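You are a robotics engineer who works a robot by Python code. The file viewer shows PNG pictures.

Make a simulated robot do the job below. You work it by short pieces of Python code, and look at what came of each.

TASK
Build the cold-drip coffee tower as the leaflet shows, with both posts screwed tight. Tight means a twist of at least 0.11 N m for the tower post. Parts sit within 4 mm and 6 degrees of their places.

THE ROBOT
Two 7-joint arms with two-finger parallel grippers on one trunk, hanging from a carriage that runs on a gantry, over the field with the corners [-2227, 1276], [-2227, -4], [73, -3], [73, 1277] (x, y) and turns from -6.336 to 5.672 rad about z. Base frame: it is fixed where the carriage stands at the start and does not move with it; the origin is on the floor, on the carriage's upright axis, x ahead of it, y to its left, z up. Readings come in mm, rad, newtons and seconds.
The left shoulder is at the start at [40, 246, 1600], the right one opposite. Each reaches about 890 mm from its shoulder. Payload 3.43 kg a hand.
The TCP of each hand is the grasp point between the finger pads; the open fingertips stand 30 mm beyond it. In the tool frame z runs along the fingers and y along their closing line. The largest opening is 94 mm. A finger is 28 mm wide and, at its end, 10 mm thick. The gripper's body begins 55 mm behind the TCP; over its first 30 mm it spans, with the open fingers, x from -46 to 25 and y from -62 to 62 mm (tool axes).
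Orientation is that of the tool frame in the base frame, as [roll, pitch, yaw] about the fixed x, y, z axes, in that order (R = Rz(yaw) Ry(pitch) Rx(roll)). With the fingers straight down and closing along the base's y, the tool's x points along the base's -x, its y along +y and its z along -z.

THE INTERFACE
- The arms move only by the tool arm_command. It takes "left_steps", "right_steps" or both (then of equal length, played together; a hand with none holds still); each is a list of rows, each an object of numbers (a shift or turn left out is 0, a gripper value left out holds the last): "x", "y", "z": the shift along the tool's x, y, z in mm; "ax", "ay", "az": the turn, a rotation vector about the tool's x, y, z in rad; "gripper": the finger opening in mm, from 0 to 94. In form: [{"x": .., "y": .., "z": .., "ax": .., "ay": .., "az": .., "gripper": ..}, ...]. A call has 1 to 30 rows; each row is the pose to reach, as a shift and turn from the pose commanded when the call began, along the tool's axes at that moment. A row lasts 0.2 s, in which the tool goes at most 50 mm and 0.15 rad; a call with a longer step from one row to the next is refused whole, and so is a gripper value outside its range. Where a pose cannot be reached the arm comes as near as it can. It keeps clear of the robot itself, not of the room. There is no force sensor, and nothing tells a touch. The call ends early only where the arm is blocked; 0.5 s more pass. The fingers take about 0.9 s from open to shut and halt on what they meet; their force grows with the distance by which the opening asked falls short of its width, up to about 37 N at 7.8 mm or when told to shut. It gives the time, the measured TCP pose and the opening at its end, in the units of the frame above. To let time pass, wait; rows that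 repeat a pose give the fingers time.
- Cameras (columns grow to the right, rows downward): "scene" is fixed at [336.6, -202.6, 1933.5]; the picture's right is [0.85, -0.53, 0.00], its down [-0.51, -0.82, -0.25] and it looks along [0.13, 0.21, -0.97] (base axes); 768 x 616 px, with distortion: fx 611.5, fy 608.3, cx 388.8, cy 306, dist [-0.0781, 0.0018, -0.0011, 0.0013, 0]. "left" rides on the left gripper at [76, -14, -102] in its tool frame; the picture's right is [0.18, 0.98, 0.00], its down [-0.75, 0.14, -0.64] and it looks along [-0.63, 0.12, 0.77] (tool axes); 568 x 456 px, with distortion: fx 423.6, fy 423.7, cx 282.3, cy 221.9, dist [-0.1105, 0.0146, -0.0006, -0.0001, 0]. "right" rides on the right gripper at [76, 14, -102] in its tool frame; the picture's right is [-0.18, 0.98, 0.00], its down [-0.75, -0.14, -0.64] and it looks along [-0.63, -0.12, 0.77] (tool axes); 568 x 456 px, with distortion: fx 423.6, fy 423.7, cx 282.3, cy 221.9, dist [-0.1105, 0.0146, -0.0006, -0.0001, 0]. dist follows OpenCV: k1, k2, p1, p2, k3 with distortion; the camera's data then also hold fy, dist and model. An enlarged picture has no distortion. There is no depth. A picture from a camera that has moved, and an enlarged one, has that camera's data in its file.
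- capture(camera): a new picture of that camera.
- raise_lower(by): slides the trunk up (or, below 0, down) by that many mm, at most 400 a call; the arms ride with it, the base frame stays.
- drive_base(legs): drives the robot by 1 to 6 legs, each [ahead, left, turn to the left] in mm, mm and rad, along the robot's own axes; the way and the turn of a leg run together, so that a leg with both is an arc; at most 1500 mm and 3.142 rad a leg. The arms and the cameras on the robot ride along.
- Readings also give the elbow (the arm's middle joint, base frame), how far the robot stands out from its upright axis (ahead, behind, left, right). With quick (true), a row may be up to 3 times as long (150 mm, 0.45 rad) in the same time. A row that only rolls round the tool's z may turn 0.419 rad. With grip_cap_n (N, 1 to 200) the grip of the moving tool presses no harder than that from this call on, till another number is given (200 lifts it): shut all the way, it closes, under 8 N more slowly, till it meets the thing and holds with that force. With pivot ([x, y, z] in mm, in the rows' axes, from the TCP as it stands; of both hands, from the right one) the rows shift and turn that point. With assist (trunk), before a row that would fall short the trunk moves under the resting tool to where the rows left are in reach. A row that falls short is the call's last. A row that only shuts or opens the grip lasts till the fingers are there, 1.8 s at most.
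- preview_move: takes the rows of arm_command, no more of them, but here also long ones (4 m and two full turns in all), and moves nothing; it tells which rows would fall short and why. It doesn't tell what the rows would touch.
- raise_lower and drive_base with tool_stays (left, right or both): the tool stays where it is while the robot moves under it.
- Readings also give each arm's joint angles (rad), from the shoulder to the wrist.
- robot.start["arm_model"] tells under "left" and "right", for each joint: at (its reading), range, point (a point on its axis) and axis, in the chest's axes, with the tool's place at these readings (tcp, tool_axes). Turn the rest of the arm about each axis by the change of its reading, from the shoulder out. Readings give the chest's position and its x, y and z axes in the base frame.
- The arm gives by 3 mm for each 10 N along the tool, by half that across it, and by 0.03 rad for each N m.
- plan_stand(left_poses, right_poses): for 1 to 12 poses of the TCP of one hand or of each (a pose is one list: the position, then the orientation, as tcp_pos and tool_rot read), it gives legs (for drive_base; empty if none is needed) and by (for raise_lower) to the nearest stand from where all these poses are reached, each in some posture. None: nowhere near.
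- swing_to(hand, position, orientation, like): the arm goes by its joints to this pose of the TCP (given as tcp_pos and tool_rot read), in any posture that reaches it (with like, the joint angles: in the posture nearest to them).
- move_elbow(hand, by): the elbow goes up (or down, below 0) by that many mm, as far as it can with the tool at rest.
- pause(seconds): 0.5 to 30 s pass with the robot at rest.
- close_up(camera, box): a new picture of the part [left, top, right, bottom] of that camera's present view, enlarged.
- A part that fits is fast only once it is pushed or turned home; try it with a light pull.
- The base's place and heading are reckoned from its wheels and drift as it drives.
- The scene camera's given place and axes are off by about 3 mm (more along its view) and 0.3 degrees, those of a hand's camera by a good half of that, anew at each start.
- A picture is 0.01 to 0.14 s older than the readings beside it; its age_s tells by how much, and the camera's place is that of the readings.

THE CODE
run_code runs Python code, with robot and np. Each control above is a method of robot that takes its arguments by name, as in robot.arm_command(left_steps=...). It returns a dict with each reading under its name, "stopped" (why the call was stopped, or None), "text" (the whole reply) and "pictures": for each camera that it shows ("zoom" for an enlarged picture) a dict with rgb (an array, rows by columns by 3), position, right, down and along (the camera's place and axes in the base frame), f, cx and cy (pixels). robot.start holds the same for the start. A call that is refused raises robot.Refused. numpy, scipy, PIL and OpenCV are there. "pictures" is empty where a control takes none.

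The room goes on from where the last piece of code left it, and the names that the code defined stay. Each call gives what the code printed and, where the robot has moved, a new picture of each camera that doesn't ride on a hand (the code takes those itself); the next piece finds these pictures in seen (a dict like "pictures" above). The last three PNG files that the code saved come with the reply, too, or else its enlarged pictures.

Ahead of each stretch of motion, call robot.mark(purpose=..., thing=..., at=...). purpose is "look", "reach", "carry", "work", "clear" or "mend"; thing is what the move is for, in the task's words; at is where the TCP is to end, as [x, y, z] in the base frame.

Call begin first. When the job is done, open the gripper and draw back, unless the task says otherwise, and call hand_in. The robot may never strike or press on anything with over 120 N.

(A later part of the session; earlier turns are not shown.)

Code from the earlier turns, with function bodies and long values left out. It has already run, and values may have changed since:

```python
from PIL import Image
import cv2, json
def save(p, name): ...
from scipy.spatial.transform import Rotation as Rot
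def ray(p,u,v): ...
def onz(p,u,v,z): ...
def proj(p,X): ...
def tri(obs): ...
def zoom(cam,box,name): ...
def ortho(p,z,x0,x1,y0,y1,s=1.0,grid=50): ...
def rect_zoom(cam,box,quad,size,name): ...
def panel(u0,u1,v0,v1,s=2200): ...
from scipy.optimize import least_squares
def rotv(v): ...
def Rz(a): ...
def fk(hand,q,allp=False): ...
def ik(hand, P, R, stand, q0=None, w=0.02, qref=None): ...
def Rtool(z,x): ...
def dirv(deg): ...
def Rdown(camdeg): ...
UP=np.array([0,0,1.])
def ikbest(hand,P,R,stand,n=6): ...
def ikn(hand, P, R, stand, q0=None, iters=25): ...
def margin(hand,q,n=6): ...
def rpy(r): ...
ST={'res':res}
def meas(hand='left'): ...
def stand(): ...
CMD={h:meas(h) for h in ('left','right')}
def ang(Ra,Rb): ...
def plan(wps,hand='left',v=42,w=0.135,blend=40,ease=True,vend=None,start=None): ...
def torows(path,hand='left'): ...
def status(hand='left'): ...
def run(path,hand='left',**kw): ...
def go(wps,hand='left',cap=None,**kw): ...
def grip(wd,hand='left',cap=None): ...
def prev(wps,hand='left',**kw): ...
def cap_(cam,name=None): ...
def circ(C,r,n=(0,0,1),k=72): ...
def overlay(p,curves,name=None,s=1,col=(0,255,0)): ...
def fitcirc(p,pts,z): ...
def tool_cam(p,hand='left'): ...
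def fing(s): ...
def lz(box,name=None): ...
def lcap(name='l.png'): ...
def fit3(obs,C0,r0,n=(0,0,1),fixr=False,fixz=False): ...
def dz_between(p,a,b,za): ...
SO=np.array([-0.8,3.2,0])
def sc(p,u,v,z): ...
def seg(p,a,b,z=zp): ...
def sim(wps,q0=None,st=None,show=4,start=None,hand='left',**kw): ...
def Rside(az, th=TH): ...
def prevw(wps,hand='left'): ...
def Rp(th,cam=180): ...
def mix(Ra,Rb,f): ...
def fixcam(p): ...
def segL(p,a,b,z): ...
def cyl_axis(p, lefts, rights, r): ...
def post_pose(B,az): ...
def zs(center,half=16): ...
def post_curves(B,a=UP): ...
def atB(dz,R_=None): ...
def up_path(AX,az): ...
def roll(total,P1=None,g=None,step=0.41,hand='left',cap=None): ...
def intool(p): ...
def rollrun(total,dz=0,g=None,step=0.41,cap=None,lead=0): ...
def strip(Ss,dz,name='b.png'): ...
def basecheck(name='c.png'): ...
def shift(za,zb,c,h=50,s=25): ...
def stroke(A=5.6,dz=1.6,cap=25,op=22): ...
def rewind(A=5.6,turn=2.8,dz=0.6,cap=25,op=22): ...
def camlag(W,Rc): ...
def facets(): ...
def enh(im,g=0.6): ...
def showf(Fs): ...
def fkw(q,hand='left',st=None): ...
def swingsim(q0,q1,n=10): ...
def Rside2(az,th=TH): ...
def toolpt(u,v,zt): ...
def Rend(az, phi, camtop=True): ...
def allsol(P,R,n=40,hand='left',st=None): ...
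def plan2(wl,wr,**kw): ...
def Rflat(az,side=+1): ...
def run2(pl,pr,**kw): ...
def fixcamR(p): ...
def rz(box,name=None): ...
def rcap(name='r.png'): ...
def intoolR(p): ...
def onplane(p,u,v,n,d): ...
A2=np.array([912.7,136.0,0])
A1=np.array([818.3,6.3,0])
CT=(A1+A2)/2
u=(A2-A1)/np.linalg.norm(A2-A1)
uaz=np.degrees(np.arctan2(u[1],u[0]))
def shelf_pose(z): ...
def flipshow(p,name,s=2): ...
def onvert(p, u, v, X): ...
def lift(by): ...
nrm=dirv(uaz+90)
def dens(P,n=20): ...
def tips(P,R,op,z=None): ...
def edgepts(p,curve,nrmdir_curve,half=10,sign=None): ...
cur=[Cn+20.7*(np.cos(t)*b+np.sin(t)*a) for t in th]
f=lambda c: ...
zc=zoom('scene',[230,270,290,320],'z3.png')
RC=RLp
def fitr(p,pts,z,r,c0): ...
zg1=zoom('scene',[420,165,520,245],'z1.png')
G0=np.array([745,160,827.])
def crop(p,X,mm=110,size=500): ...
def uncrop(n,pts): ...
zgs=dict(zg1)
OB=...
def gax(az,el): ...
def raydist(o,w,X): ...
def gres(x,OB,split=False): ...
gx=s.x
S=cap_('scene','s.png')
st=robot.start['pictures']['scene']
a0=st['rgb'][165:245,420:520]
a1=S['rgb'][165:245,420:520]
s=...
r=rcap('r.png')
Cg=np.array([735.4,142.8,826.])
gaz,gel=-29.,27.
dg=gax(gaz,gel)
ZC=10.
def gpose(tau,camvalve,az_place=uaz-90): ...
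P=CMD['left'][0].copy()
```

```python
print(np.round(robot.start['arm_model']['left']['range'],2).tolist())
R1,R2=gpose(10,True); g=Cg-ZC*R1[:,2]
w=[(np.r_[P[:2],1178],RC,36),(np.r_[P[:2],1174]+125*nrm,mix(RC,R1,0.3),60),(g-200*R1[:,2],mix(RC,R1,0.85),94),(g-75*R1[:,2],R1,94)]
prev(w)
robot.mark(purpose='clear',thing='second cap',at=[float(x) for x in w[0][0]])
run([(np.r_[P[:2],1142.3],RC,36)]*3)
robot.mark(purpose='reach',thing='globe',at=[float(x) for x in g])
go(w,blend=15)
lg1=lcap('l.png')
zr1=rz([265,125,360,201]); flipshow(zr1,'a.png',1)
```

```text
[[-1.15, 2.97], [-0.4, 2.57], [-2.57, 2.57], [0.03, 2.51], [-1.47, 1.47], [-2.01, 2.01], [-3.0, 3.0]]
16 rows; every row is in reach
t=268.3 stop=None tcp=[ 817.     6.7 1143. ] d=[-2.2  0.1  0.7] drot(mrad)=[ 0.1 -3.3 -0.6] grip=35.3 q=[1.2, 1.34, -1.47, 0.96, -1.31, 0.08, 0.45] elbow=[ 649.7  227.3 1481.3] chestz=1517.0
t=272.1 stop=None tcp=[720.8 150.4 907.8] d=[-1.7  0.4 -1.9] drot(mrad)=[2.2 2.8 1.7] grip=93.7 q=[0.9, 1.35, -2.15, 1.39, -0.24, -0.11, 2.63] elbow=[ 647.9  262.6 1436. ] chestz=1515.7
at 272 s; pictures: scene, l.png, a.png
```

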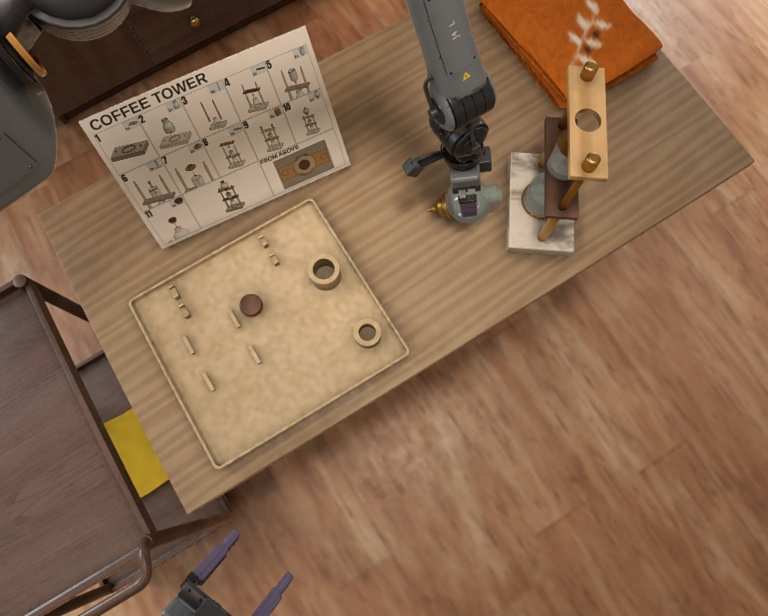

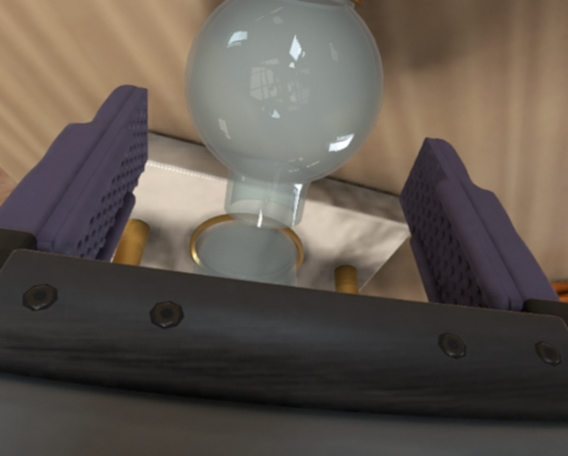

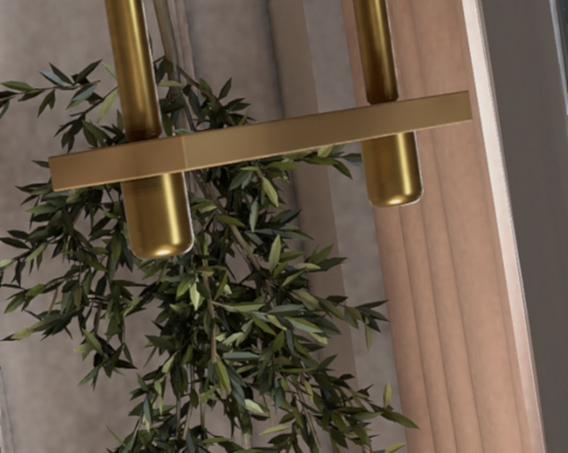

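```python
zb=lz([140,0,430,233],'z1.png')
def silh(p,Cc,Rr,angs=np.arange(0,360,4.)):
    o=p['position']; D=Cc-o; L=np.linalg.norm(D); n=D/L
    a_=np.cross(p['down'],n); a_/=np.linalg.norm(a_); b_=np.cross(n,a_)
    c=o+n*(L-Rr**2/L); rr=Rr*np.sqrt(1-Rr**2/L**2); t=np.radians(angs)
    return c+rr*(np.outer(np.cos(t),a_)+np.outer(np.sin(t),b_))
overlay(zb,[silh(zb,Cg,44.3),circ(Cg+62.3*dg,19.8,dg),circ(Cg+39.6*dg,19.8,dg)],'o.png',s=2)
```

```text
at 272 s; pictures: z1.png, o.png
```

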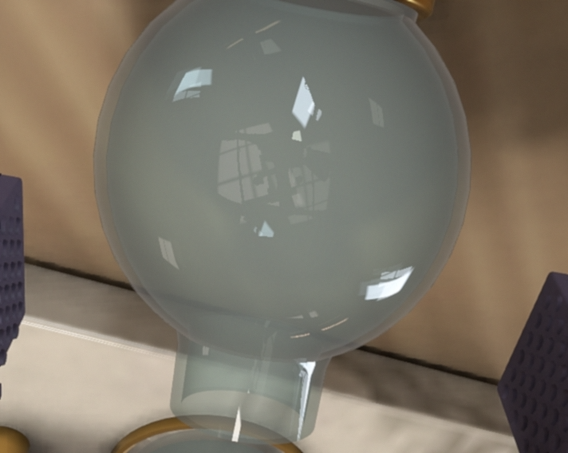

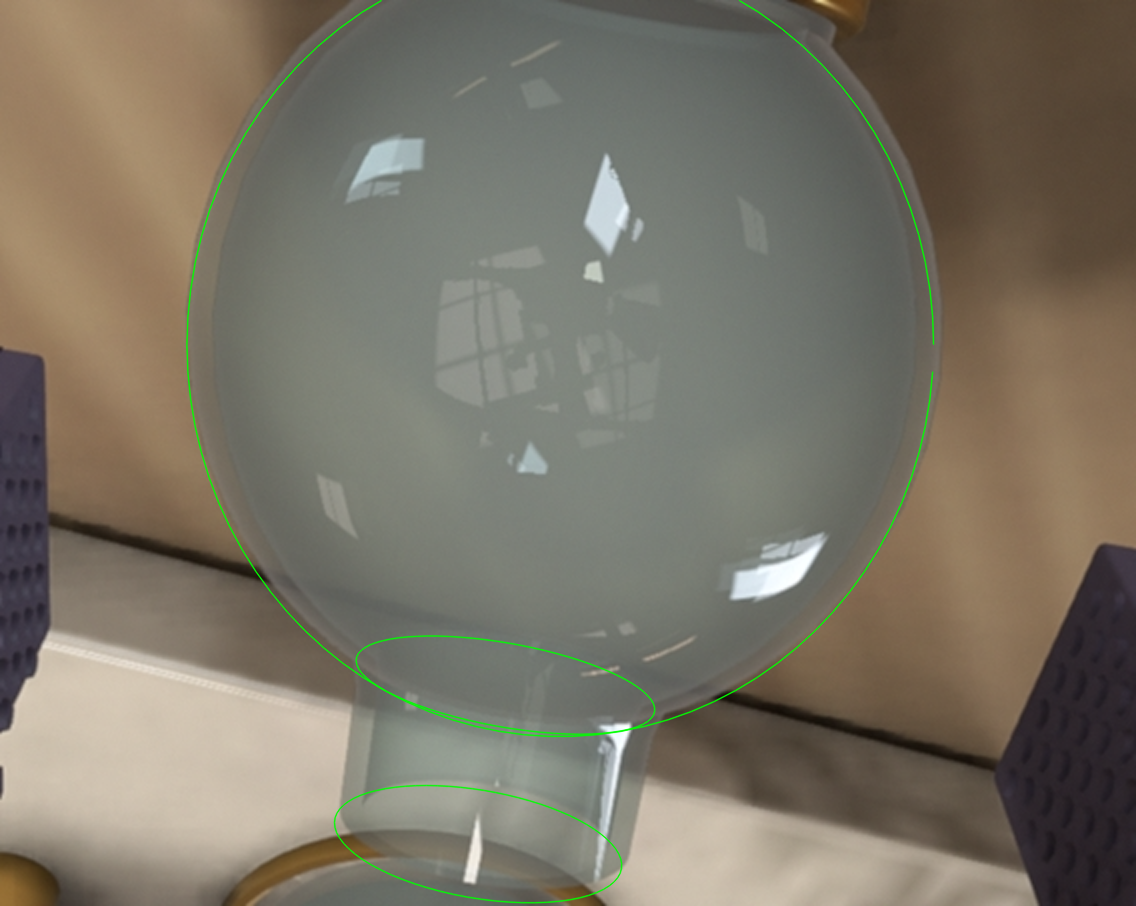

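```python
def sphere_edges(p,Cc,Rr,angs,half=5,ch=None):
    cur=silh(p,Cc,Rr,angs); cur2=silh(p,Cc,Rr+1,angs)
    g_=cv2.GaussianBlur(p['rgb'].astype(np.float32),(0,0),0.8); g_=(g_[...,0]-g_[...,2])/(g_.sum(2)+30)
    out=[]
    for X,Y in zip(cur,cur2):
        u0=np.array(proj(p,X)); u1=np.array(proj(p,Y)); d=(u1-u0)/np.linalg.norm(u1-u0)
        s=np.arange(-half,half+0.01,0.25); pts=u0+np.outer(s,d)
        if pts.min()<2 or pts[:,0].max()>g_.shape[1]-3 or pts[:,1].max()>g_.shape[0]-3: continue
        val=cv2.remap(g_,pts[:,0].astype(np.float32)[None],pts[:,1].astype(np.float32)[None],cv2.INTER_LINEAR)[0]
        out.append(tuple(pts[np.argmax(np.gradient(val))]))
    return out
Cg1=Cg+0.9*R1[:,0]+0.4*R1[:,1]
eL=sphere_edges(zb,Cg1,44.5,np.r_[np.arange(-45,55,5.),np.arange(135,235,5.)],5)
eS=sphere_edges(zgs,Cg,44.3,np.r_[np.arange(35,130,6.),np.arange(220,315,6.)],7)
O=[(zb,eL,[],[(171,405),(200,428),(240,438),(290,441),(314,432)][:1]+[(314,432)]),(zgs,eS,OB[0][2],OB[0][3]),OB[4]]
s=least_squares(gres,np.r_[Cg,44.3,-29,27,62.3,19.8,91],args=(O,),diff_step=1e-4,loss='soft_l1',f_scale=0.3); x=s.x; print(np.round(x,2).tolist())
for e in gres(x,O,True): print(e)
# with the bulb resting on the table
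for Rr in (44,44.5,45):
    s2=least_squares(lambda c:[raydist(*ray(zb,*uv),c)-Rr for uv in eL],Cg,loss='soft_l1',f_scale=0.2); Pm,Rm=meas('left'); print(Rr,s2.x,'tool',Rm.T@(s2.x-Pm))
d=gax(x[4],x[5]); im=overlay(zb,[silh(zb,x[:3],x[3]),circ(x[:3]+x[6]*d,x[7],d)],None,s=2)
for uv in eL: cv2.circle(im,(int(uv[0]*2+0.5),int(uv[1]*2+0.5)),2,(255,0,0),-1)
Image.fromarray(im).save('o.png')
```

```text
[735.13, 143.43, 824.55, 44.84, -28.62, 26.48, 62.74, 19.8, 90.06]
[ 0.4  0.5  0.4  0.4  0.3  0.2  0.1  0.2  0.  -0.  -0.1 -0.3 -0.1 -0.3 -0.1 -0.3 -0.1 -0.2 -0.1 -0.2 -0.1 -0.   0.1 -0.1  0.1 -0.1 -0.  -0.   0.1
 -0.1  0.  -0.1 -0.  -0.   0.1  0.2  0.2  0.3  0.3  0.5  0.1  0.5]
[ 0.2  0.3  0.3  0.2 -0.   0.  -0.   0.  -0.1 -0.2 -0.1 -0.2 -0.2 -0.2 -0.2 -0.3 -0.3 -0.3 -0.3 -0.3 -0.1 -0.2 -0.1  0.  -0.   0.1  0.1  0.3  0.2
  0.4  0.3  0.5 -0.2 -0.2  0.2  0.4  0.4  0.   0.2  0.6  0.   0.4]
[-0.9  0.2 -0.2 -0.1  0.7 -1.3 -0.4 -0.3 -0.8  0.7  0.1  0.6  0.5  0.1]
44 [732.8 144.3 827.8] tool [ 0.3  0.4 81.2]
44.5 [734.  143.8 825.8] tool [-0.5  0.6 83.3]
45 [735.1 143.4 823.9] tool [-1.4  0.8 85.3]
at 272 s; pictures: o.png
```

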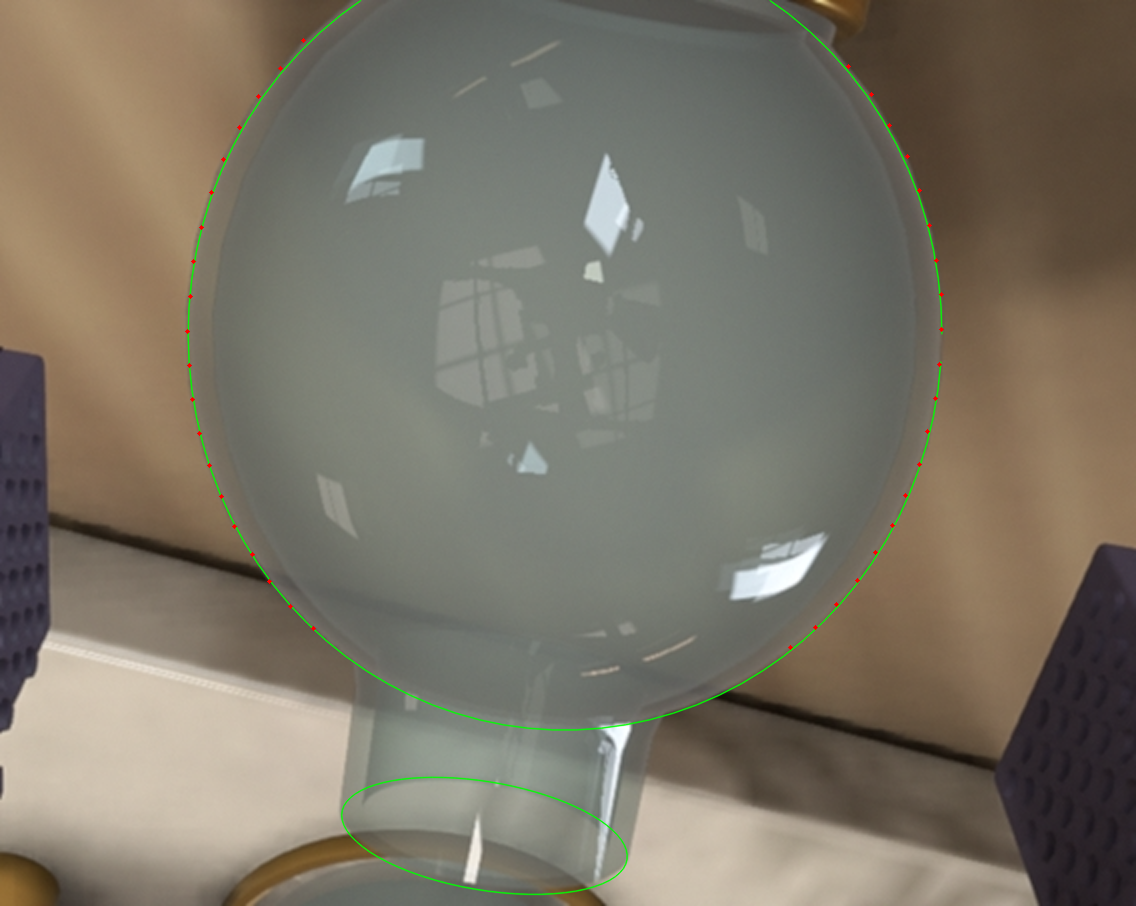

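```python
Cg=np.array([734.5,143.6,825.3]); gaz,gel=-28.7,26.7; dg=gax(gaz,gel)
Pm,Rm=meas('left'); ct=Rm.T@(Cg-Pm); print(ct)
Pc=CMD['left'][0]+Rm@(ct-[0,0,40])
go([(Pc,R1,94)],v=22)
Pm,Rm=meas('left'); print(Rm.T@(Cg-Pm))
lg2=lcap('l.png')
overlay(lg2,[silh(lg2,Cg,44.6),circ(Cg+62.5*dg,19.8,dg)],'o.png',s=2)
```

```text
[-1.   0.6 83.9]
t=273.2 stop=None tcp=[729.9 147.7 866.3] d=[-0.3  1.3 -0.3] drot(mrad)=[2.2 2.8 1.7] grip=93.7 q=[0.74, 1.22, -2.07, 1.19, -0.18, -0.04, 2.66] elbow=[ 632.6  242.1 1398.5] chestz=1514.4
[ 1.1 -1.4 41.4]
at 273 s; pictures: scene, l.png, o.png
```

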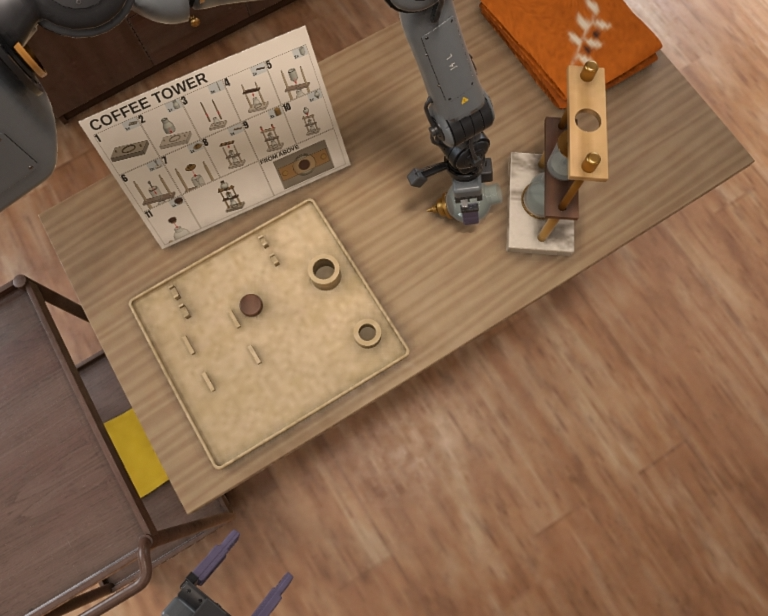

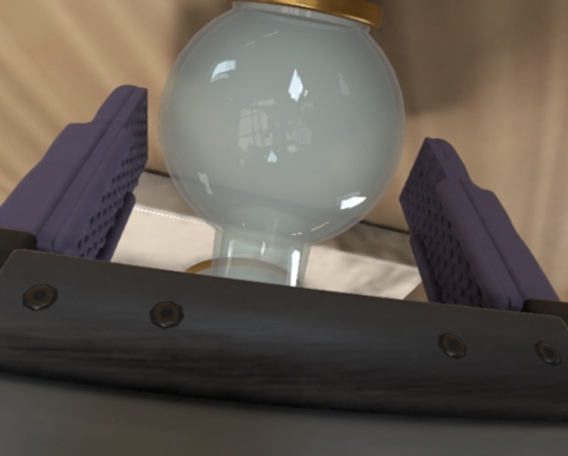

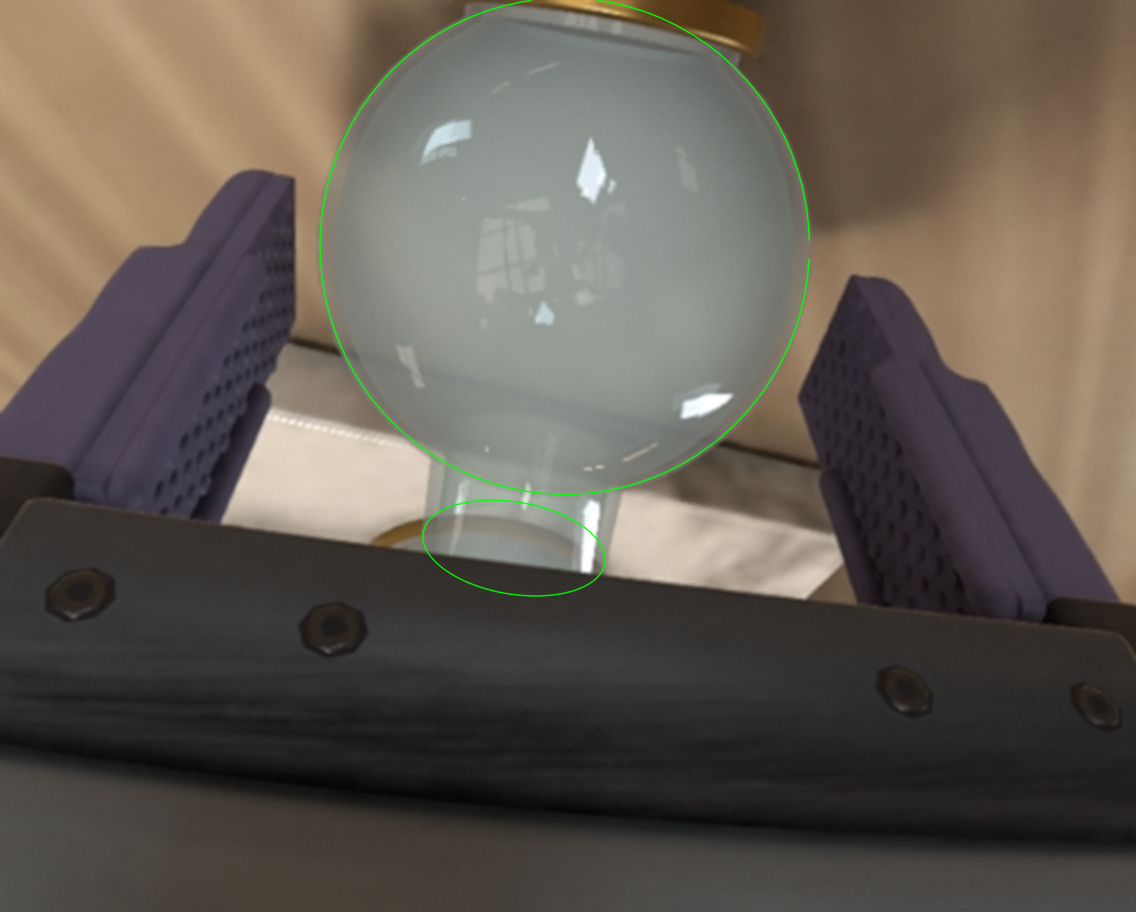

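```python
ct=Rm.T@(Cg-Pm); P0=CMD['left'][0].copy()
go([(P0+Rm@np.r_[ct[:2],6],R1,94),(P0+Rm@(ct-[0,0,ZC]),R1,94)],v=12,blend=3)
Pm,Rm=meas('left'); print(Rm.T@(Cg-Pm))
lg3=lcap()
overlay(lg3,[silh(lg3,Cg,44.6),circ(Cg+62.5*dg,19.8,dg)],'o.png',s=2)
```

```text
t=274.4 stop=None tcp=[732.1 143.5 835.4] d=[-1.2  0.4 -0.1] drot(mrad)=[2.2 2.8 1.7] grip=93.7 q=[0.62, 1.12, -1.98, 1.02, -0.16, 0.01, 2.67] elbow=[ 621.8  234.2 1365.6] chestz=1514.5
[-0.3  1.2 10.3]
at 274 s; pictures: scene, l.png, o.png
```

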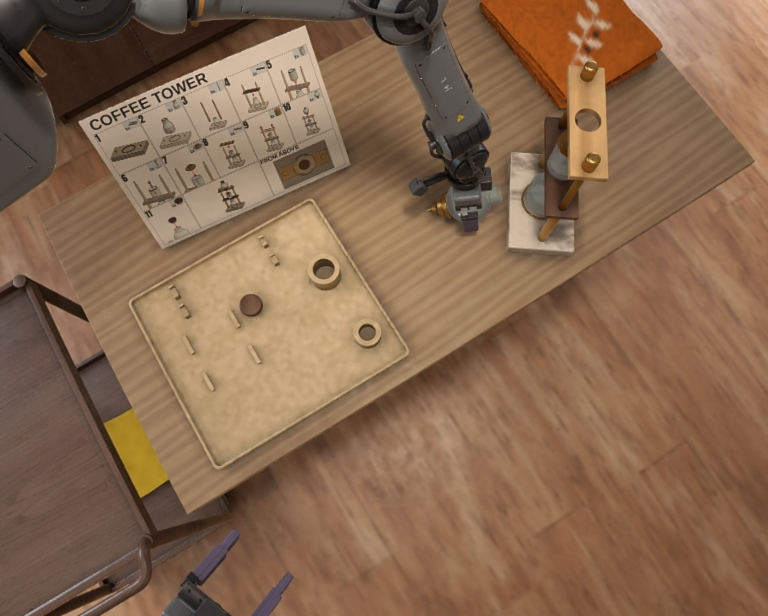

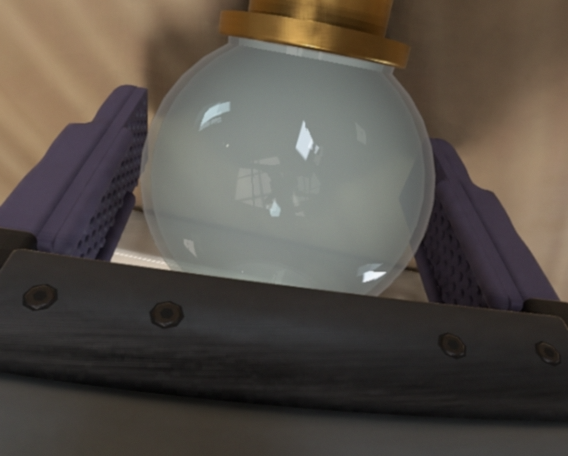

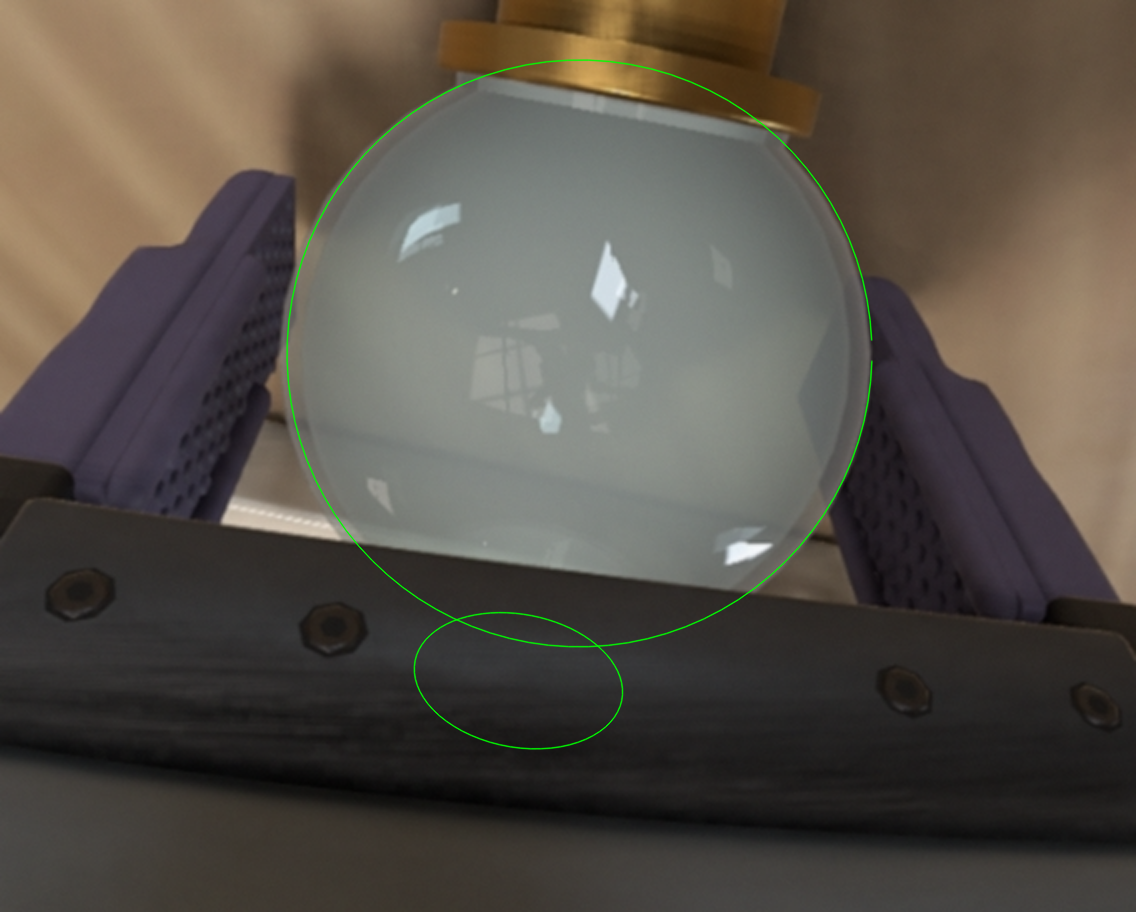

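```python
grip(0,cap=25)
lg4=lcap(); mG=meas('left')
P0=CMD['left'][0].copy()
robot.mark(purpose='carry',thing='globe',at=[float(x) for x in np.r_[CT[:2],1152]-ZC*R2[:,2]])
go([(P0-45*R1[:,2],R1)],v=22)
lg5=lcap('l.png')
Image.fromarray(np.hstack([lg4['rgb'],lg5['rgb'],cv2.absdiff(lg4['rgb'],lg5['rgb'])])).save('o.png')
```

```text
t=275.6 stop=None tcp=[732.3 144.4 836.6] d=[-1.   1.3  1.1] drot(mrad)=[2.2 2.8 1.7] grip=89.6 q=[0.62, 1.12, -1.98, 1.03, -0.16, 0.01, 2.67] elbow=[ 616.2  233.1 1363.9] chestz=1514.5
t=277.4 stop=None tcp=[725.4 150.  880.6] d=[-1.1  3.1  0.8] drot(mrad)=[1.3 1.1 1.7] grip=89.6 q=[0.69, 1.28, -1.96, 1.26, -0.23, -0.08, 2.61] elbow=[ 638.7  257.9 1411.9] chestz=1514.5
at 277 s; pictures: scene, l.png, o.png
```

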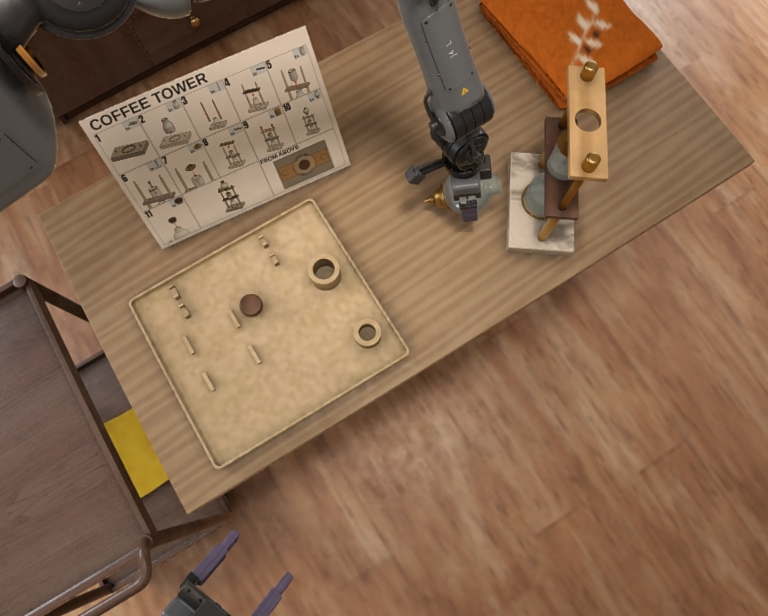

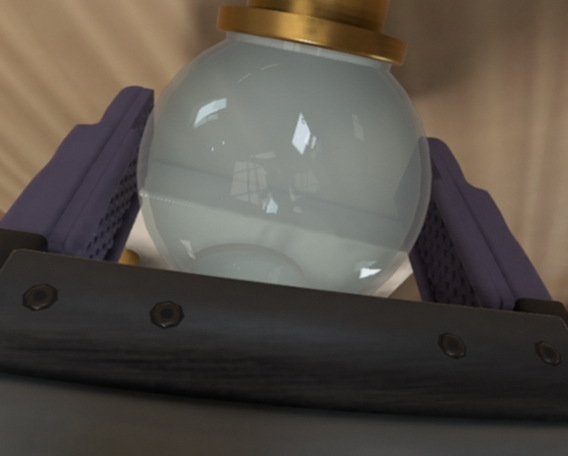

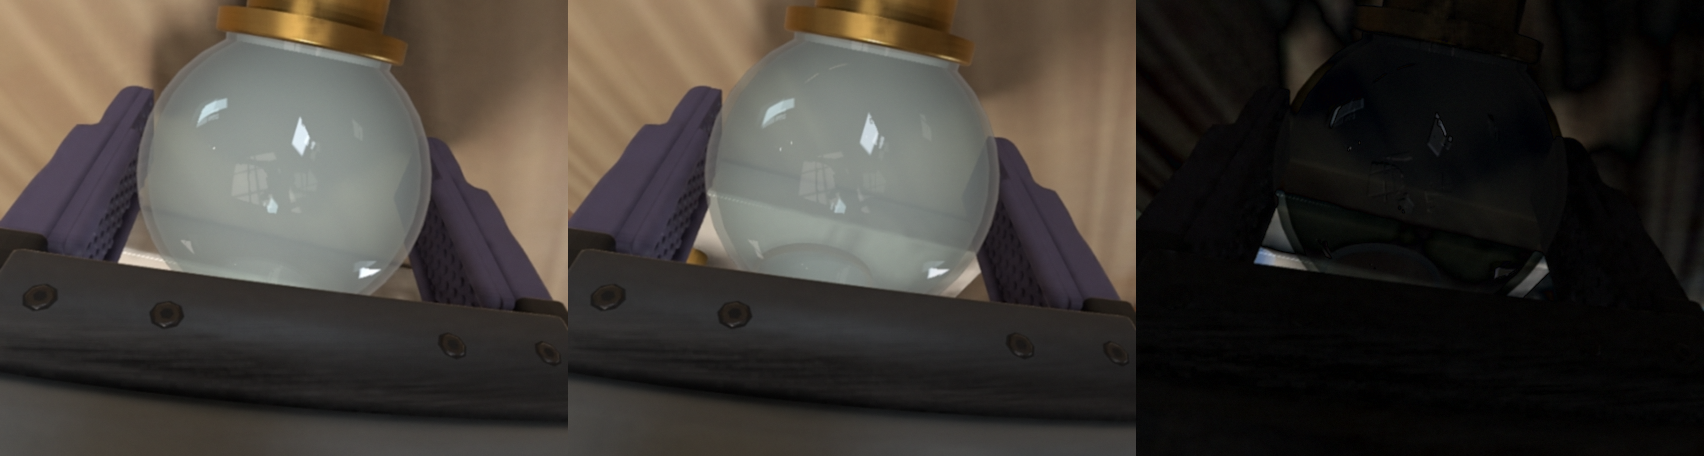

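```python
sT=np.array([0.8,0.2,11.2]); dT=mG[1].T@dg
# place orientation: globe axis upright, hand along the tower's normal
v=R2@dT; R2c=Rot.from_rotvec(np.cross(v,UP)).as_matrix()@R2; print(np.round(v,3).tolist(),np.round(R2c@dT,4).tolist())
CTn=np.r_[CT[:2]+[0.3,0.3],0]
def gp(n,z,R): return (CTn+n*nrm+[0,0,z]-R@sT-np.array([-0.5,1.3,0]),R)
w=[gp(160,1010,mix(R1,R2c,0.45)),gp(135,1200,R2c),gp(60,1216,R2c),gp(0,1216,R2c),gp(0,1183,R2c)]
prev(w,w=0.12)
go(w,v=36,w=0.12,blend=25)
lg6=lcap('l.png')
zr1=rz([265,135,360,211]); flipshow(zr1,'a.png',2)
zq=zs(np.array([866,69,1130.]),40); save(zq,'z1.png')
```

```text
[0.003, 0.002, 1.0] [0.0, 0.0, 1.0]
15 rows; every row is in reach
t=281.7 stop=None tcp=[ 856.8   76.5 1186.6] d=[-0.9  0.4 -0.4] drot(mrad)=[-3.2  3.3  2.1] grip=89.6 q=[0.7, 1.75, -1.88, 1.73, 0.77, -0.73, 1.84] elbow=[ 650.5  358.6 1532.5] chestz=1514.2
at 282 s; pictures: scene, l.png, a.png, z1.png
```

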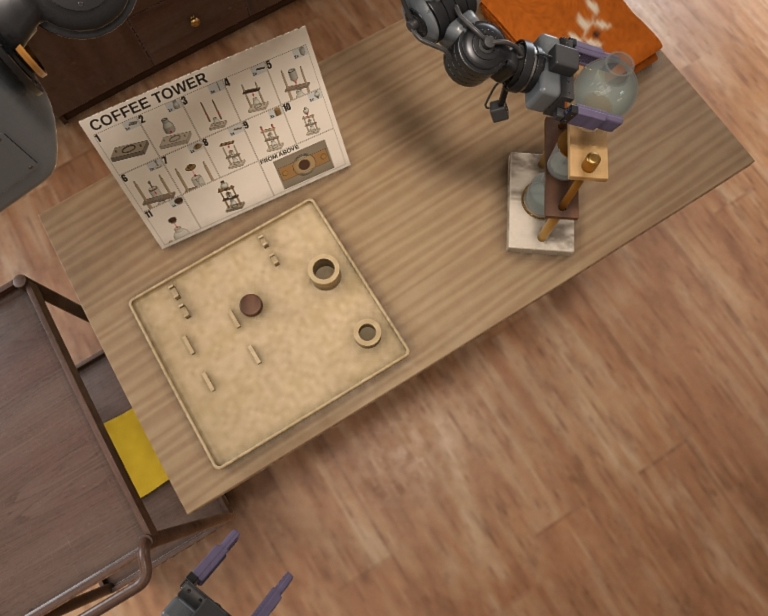

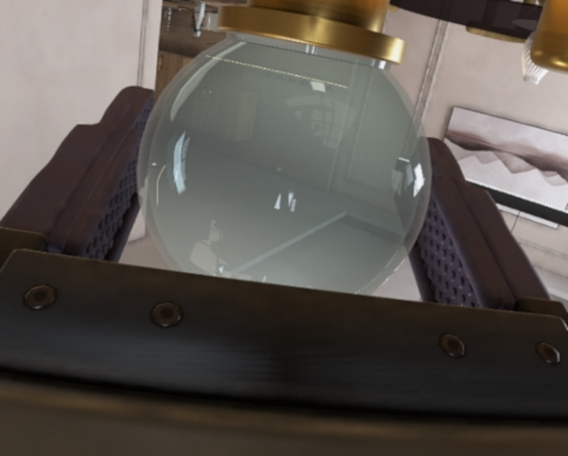

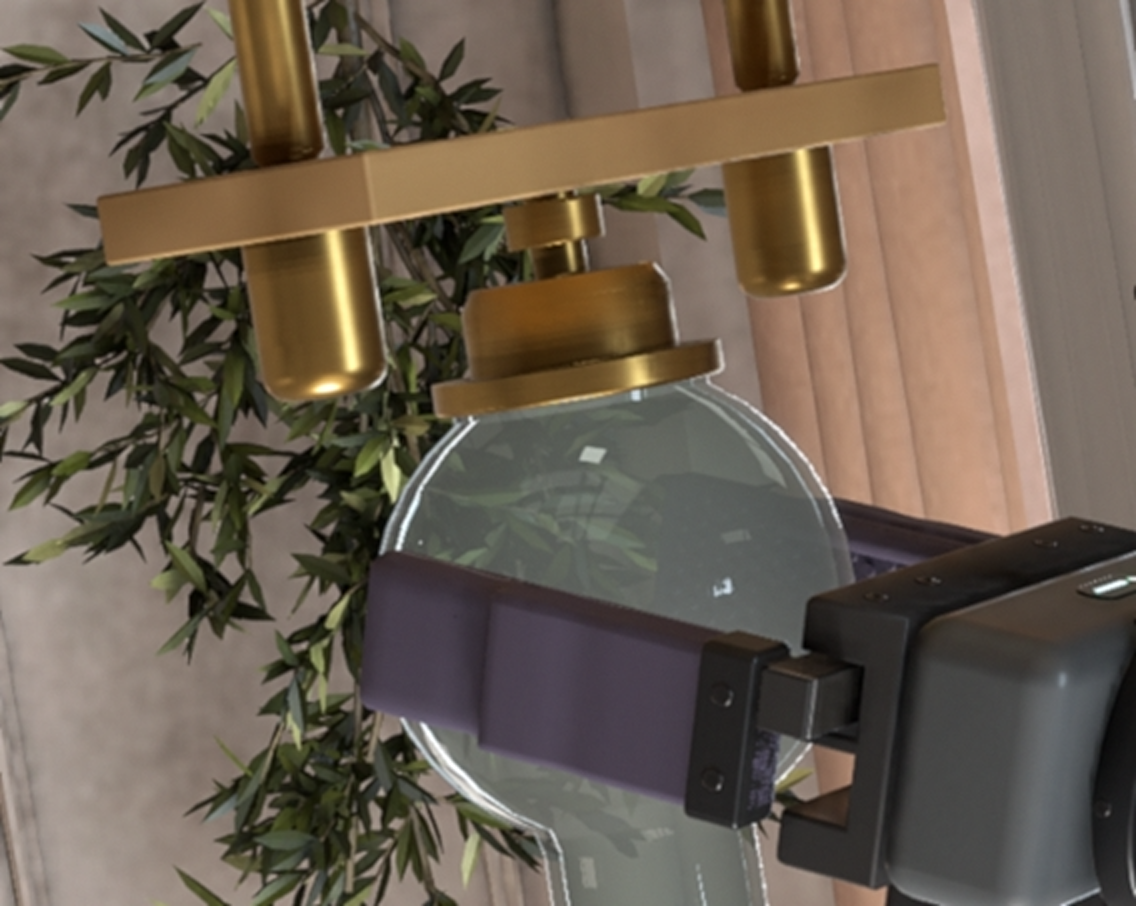

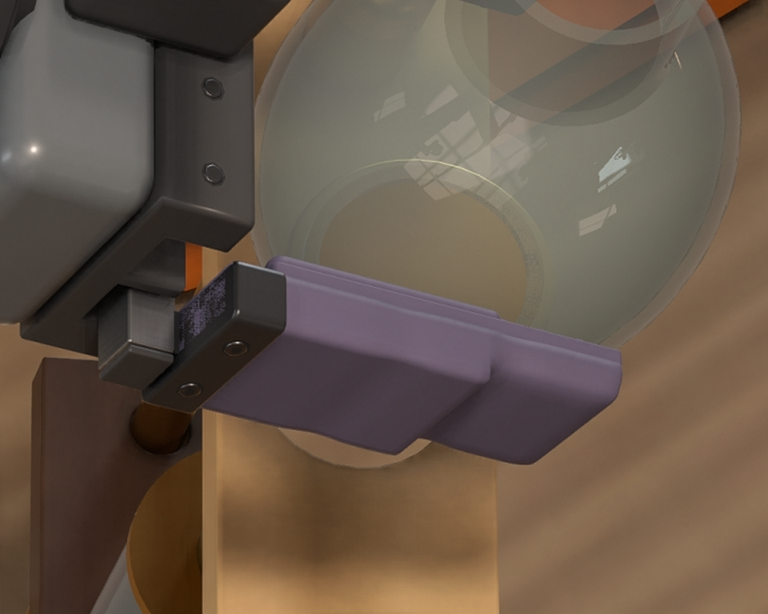

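```python
h2=lambda x,y:((x+0.5)/2-0.5,(y+0.5)/2-0.5)
Cc=np.r_[CT[:2],0]
print('hub L/R low',onvert(zr1,*h2(465,315),Cc),onvert(zr1,*h2(670,285),Cc))
print('hub L/R high',onvert(zr1,*h2(472,375),Cc),onvert(zr1,*h2(678,343),Cc))
print('hub bottom',onvert(zr1,*h2(478,289),Cc),onvert(zr1,*h2(655,262),Cc))
print('flange',onvert(zr1,*h2(433,385),Cc),onvert(zr1,*h2(720,340),Cc))
print('collar',onvert(zr1,*h2(505,228),Cc),onvert(zr1,*h2(602,214),Cc))
print('neck',onvert(zr1,*h2(546,900),Cc),onvert(zr1,*h2(766,880),Cc))
for nm,px,X in [('c1',(102,230),Cc-98*u-29*nrm),('c2',(367,188),Cc-98*u+29*nrm),('c3',(942,93),Cc+98*u+29*nrm)]: print(nm,onvert(zr1,*h2(*px),X))
print('shelf top',onvert(zr1,*h2(372,222),Cc-98*u+29*nrm),onvert(zr1,*h2(944,122),Cc+98*u+29*nrm))
print('caps',onvert(zr1,*h2(250,310),A1),onvert(zr1,*h2(376,295),A1),onvert(zr1,*h2(730,215),A2),onvert(zr1,*h2(838,205),A2))
hole=[(283,434),(310,455),(345,466),(375,468),(405,460),(428,446)]
print('hole (scene)',fitr(zq,hole,1106.9,20.6,CT))
zn=zs(np.array([866,69,1225.]),32); save(zn,'z1.png')
Pm,Rm=meas('left'); print('sphere',Pm+Rm@sT,'axis',np.round(Rm@dT,3).tolist())
```

```text
hub L/R low (-21.57, 1124.96) (16.61, 1125.43)
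hub L/R high (-21.93, 1136.07) (16.56, 1136.17)
hub bottom (-18.48, 1120.62) (14.48, 1120.85)
flange (-29.35, 1136.75) (24.27, 1136.82)
collar (-11.9, 1110.37) (6.12, 1110.66)
neck (-22.8, 1235.53) (18.62, 1237.91)
c1 (-1.6, 1099.09)
c2 (-2.47, 1099.27)
c3 (-2.72, 1098.7)
shelf top (-2.5, 1104.9) (-3.08, 1104.29)
caps (-12.35, 1116.57) (9.5, 1117.45) (-12.77, 1115.56) (8.39, 1116.95)
hole (scene) (array([867. ,  68.1]), 0.14)
sphere [ 865.4   70.5 1182.6] axis [0.003, 0.003, 1.0]
at 282 s; pictures: z1.png
```

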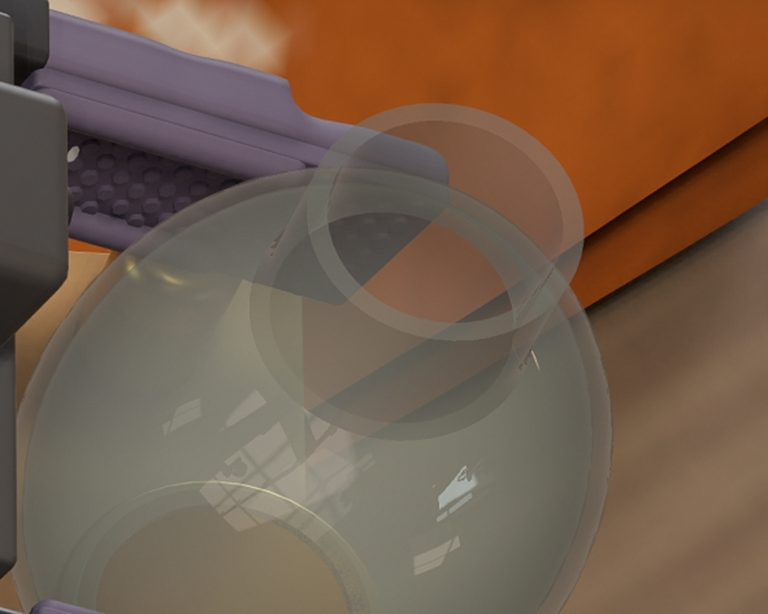

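```python
nk=[(307,215),(325,155),(370,117),(435,103),(510,122),(560,165),(583,235),(565,290),(520,325),(455,340),(380,322),(330,278)]
for h in (1243,1245,1247): print(h,fitcirc(zn,nk,h))
print('inner',fitcirc(zn,[(328,220),(345,165),(385,132),(440,121),(500,137),(545,175),(563,235),(548,280),(505,312),(455,322),(390,308),(345,268)],1245))
for h in (1144,1146,1148): print('collar top',h,fitcirc(zq,[(335,175),(370,163),(420,160),(470,170),(510,195),(535,230),(300,205)],h))
e=[(739,130),(730,65),(712,20),(735,185),(712,255),(675,310),(630,350),(256,125),(270,70),(300,20),(253,215)]
s2=least_squares(lambda c:[raydist(*ray(zq,*uv),np.r_[c,1182.6])-44.7 for uv in e],[866,69]); print('bulb',s2.x,np.round(s2.fun,1))
zr2=rz([290,185,350,233]); flipshow(zr2,'a.png',1)
```

```text
1243 (array([ 869.9,   70.2, 1243. ]), 20.09, 0.28)
1245 (array([ 868.3,   69.5, 1245. ]), 20.04, 0.28)
1247 (array([ 866.8,   68.7, 1247. ]), 19.98, 0.28)
inner (array([ 868.3,   69.3, 1245. ]), 17.06, 0.27)
collar top 1144 (array([ 867.4,   68.1, 1144. ]), 27.47, 0.41)
collar top 1146 (array([ 866.1,   67.4, 1146. ]), 27.4, 0.41)
collar top 1148 (array([ 864.7,   66.7, 1148. ]), 27.33, 0.41)
bulb [868.4  67.4] [-0.3 -0.3 -0.1  0.   0.5  0.6  0.3 -0.3  0.9  1.  -0.8]
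at 282 s; pictures: a.png
```

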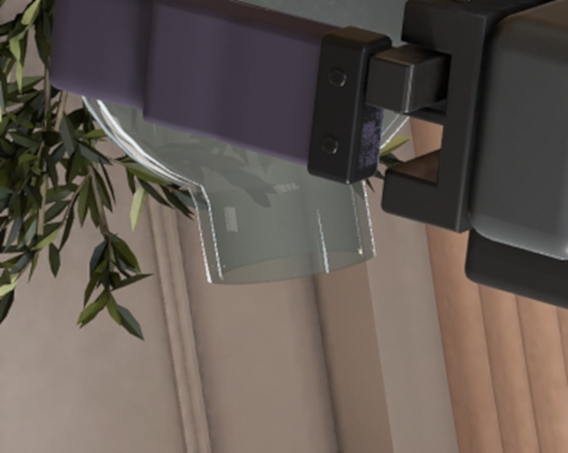

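```python
print('neck top',onvert(zr2,210,281,Cc),onvert(zr2,376,256,Cc))
P0=CMD['left'][0].copy()
go([(P0+[0.3,0.3,-33.2],R2c)],v=7)
zr1=rz([265,115,360,191]); flipshow(zr1,'a.png',2)
lg7=lcap('l.png')
```

```text
neck top (-21.14, 1245.67) (18.47, 1245.53)
t=283.5 stop=None tcp=[ 859.1   77.8 1156.3] d=[1.1 1.4 2.5] drot(mrad)=[-5.6  1.4  3.3] grip=89.6 q=[0.67, 1.66, -1.92, 1.64, 0.84, -0.75, 1.86] elbow=[ 653.4  338.9 1509.2] chestz=1514.3
at 284 s; pictures: scene, a.png, l.png
```

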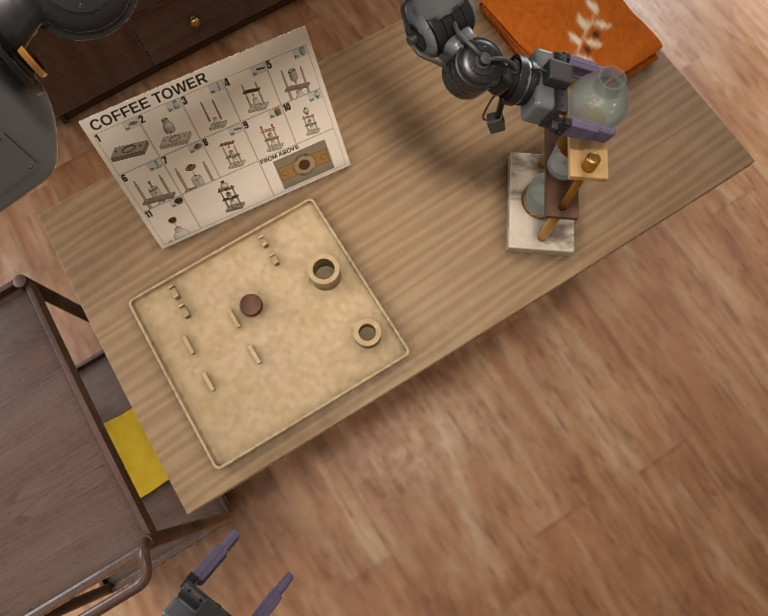

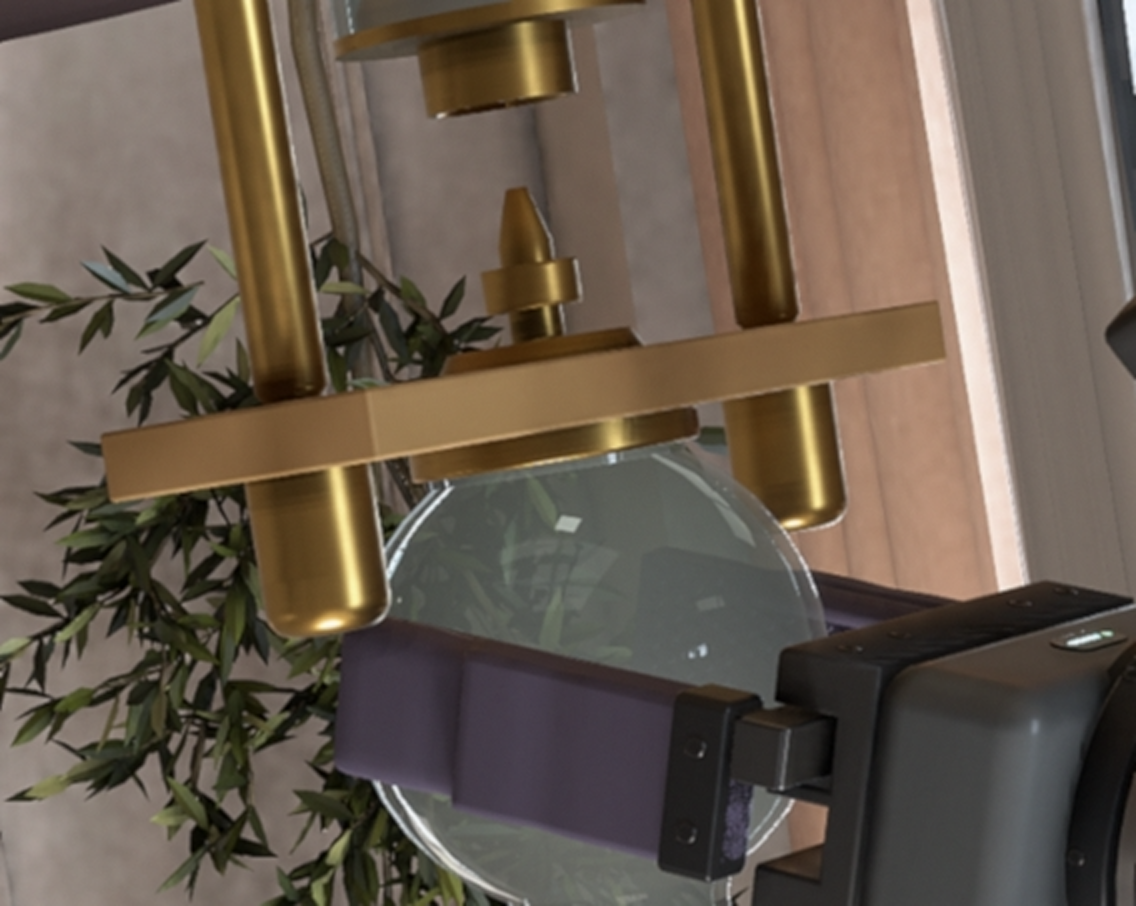

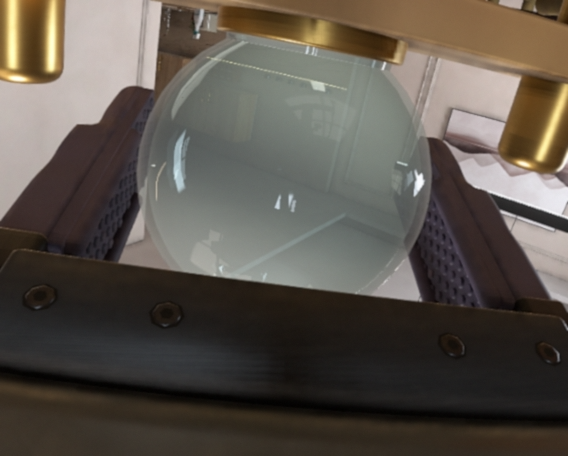

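```python
P=CMD['left'][0].copy(); Prel=P+[0.5,0.3,2.0]
stp=np.array([267.6,189.0,0])
RS=Rdown(75)
zt=R2c[:,2]
w=[(Prel-75*zt,R2c,94),(Prel-170*zt+[0,0,-30],mix(R2c,RS,0.25),80),(stp+[130,-20,1000],mix(R2c,RS,0.85),62),(stp+[0,0,930],RS,62),(stp+[0,0,885],RS,62)]
q=sim(w,show=3)
prev(w+[(stp+[0,0,832],RS)])
for az in (75,110,144):
    RS2=Rdown(az)
    print(az,prevw(w+[(stp+[0,0,832],RS),(stp+[0,0,930],RS),(Cc+130*nrm+[0,0,1275],RS2),(Cc+[0,0,1275],RS2),(Cc+[0,0,1245],RS2)]))
```

```text
0 [ 842.2   88.1 1160.4] 0.0 [0.63, 1.69, -1.91, 1.71, 0.91, -0.77, 1.8] elb [ 654.4  344.9 1516.2] wr [ 695.1  194.9 1215.6]
3 [ 761.6  147.1 1176.4] 0.0 [0.46, 1.86, -1.93, 2.03, 1.04, -0.67, 1.56] elb [ 644.5  370.1 1570.7] wr [ 633.6  261.1 1258.4]
6 [ 672.1  171.8 1146.1] 0.0 [0.32, 1.91, -1.89, 2.23, 0.9, -0.58, 1.37] elb [ 641.1  365.6 1592.6] wr [ 579.7  281.8 1270.4]
9 [ 562.5  170.7 1087.8] 0.0 [0.24, 1.77, -1.79, 2.34, 0.7, -0.71, 1.19] elb [ 652.7  345.6 1547.1] wr [ 503.6  260.5 1244.5]
12 [ 452.9  169.6 1029.4] 0.0 [0.27, 1.53, -1.64, 2.34, 0.19, -0.92, 1.29] elb [ 654.6  320.8 1470.6] wr [ 424.4  225.4 1208.8]
15 [343.9 177.3 971.1] 0.0 [0.31, 1.16, -1.52, 2.21, -0.51, -1.04, 1.69] elb [ 620.1  273.7 1357.6] wr [ 335.4  198.  1159.8]
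18 [267.6 189.  899.5] 0.0 [0.27, 0.84, -1.5, 1.94, -0.65, -1.02, 1.71] elb [ 557.6  250.4 1275.6] wr [ 267.6  189.  1089.5]
19 [267.6 189.  885. ] 0.0 [0.26, 0.83, -1.52, 1.9, -0.59, -1.0, 1.66] elb [ 553.4  250.7 1271.4] wr [ 267.6  189.  1075. ]
21 rows; every row is in reach
75 every row is in reach
110 every row is in reach
144 every row is in reach
at 284 s; pictures: scene
```

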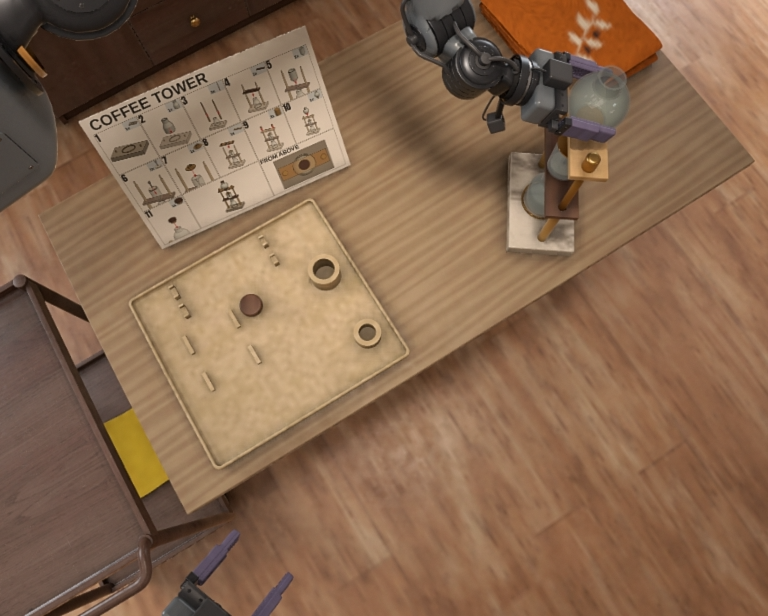

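```python
zt_=zoom('scene',[220,282,280,334])
zts=dict(zt_); zts['position']=zt_['position']+np.array([-0.8,3.2,0])
stp=np.r_[fitcirc(zc,[(130,430),(150,360),(200,312),(275,291),(340,305),(385,345)],810)[0][:2]+np.array(SO[:2]),0]; print(stp)
cur=[circ(stp+[0,0,810],21.7)]
im=overlay(zts,cur+tips(stp+[0,0,832],Rdown(54),58),None)
zz=dict(zts); zz['rgb']=im
overlay(zz,tips(stp+[0,0,832],Rdown(90),58),'o.png',col=(255,0,0))
```

```text
Traceback (most recent call last):
  File "code171", line 1, in <module>
    zt_=zoom('scene',[220,282,280,334])
TypeError: zoom() missing 1 required positional argument: 'name'
at 284 s; pictures: none, as the robot has not moved
```

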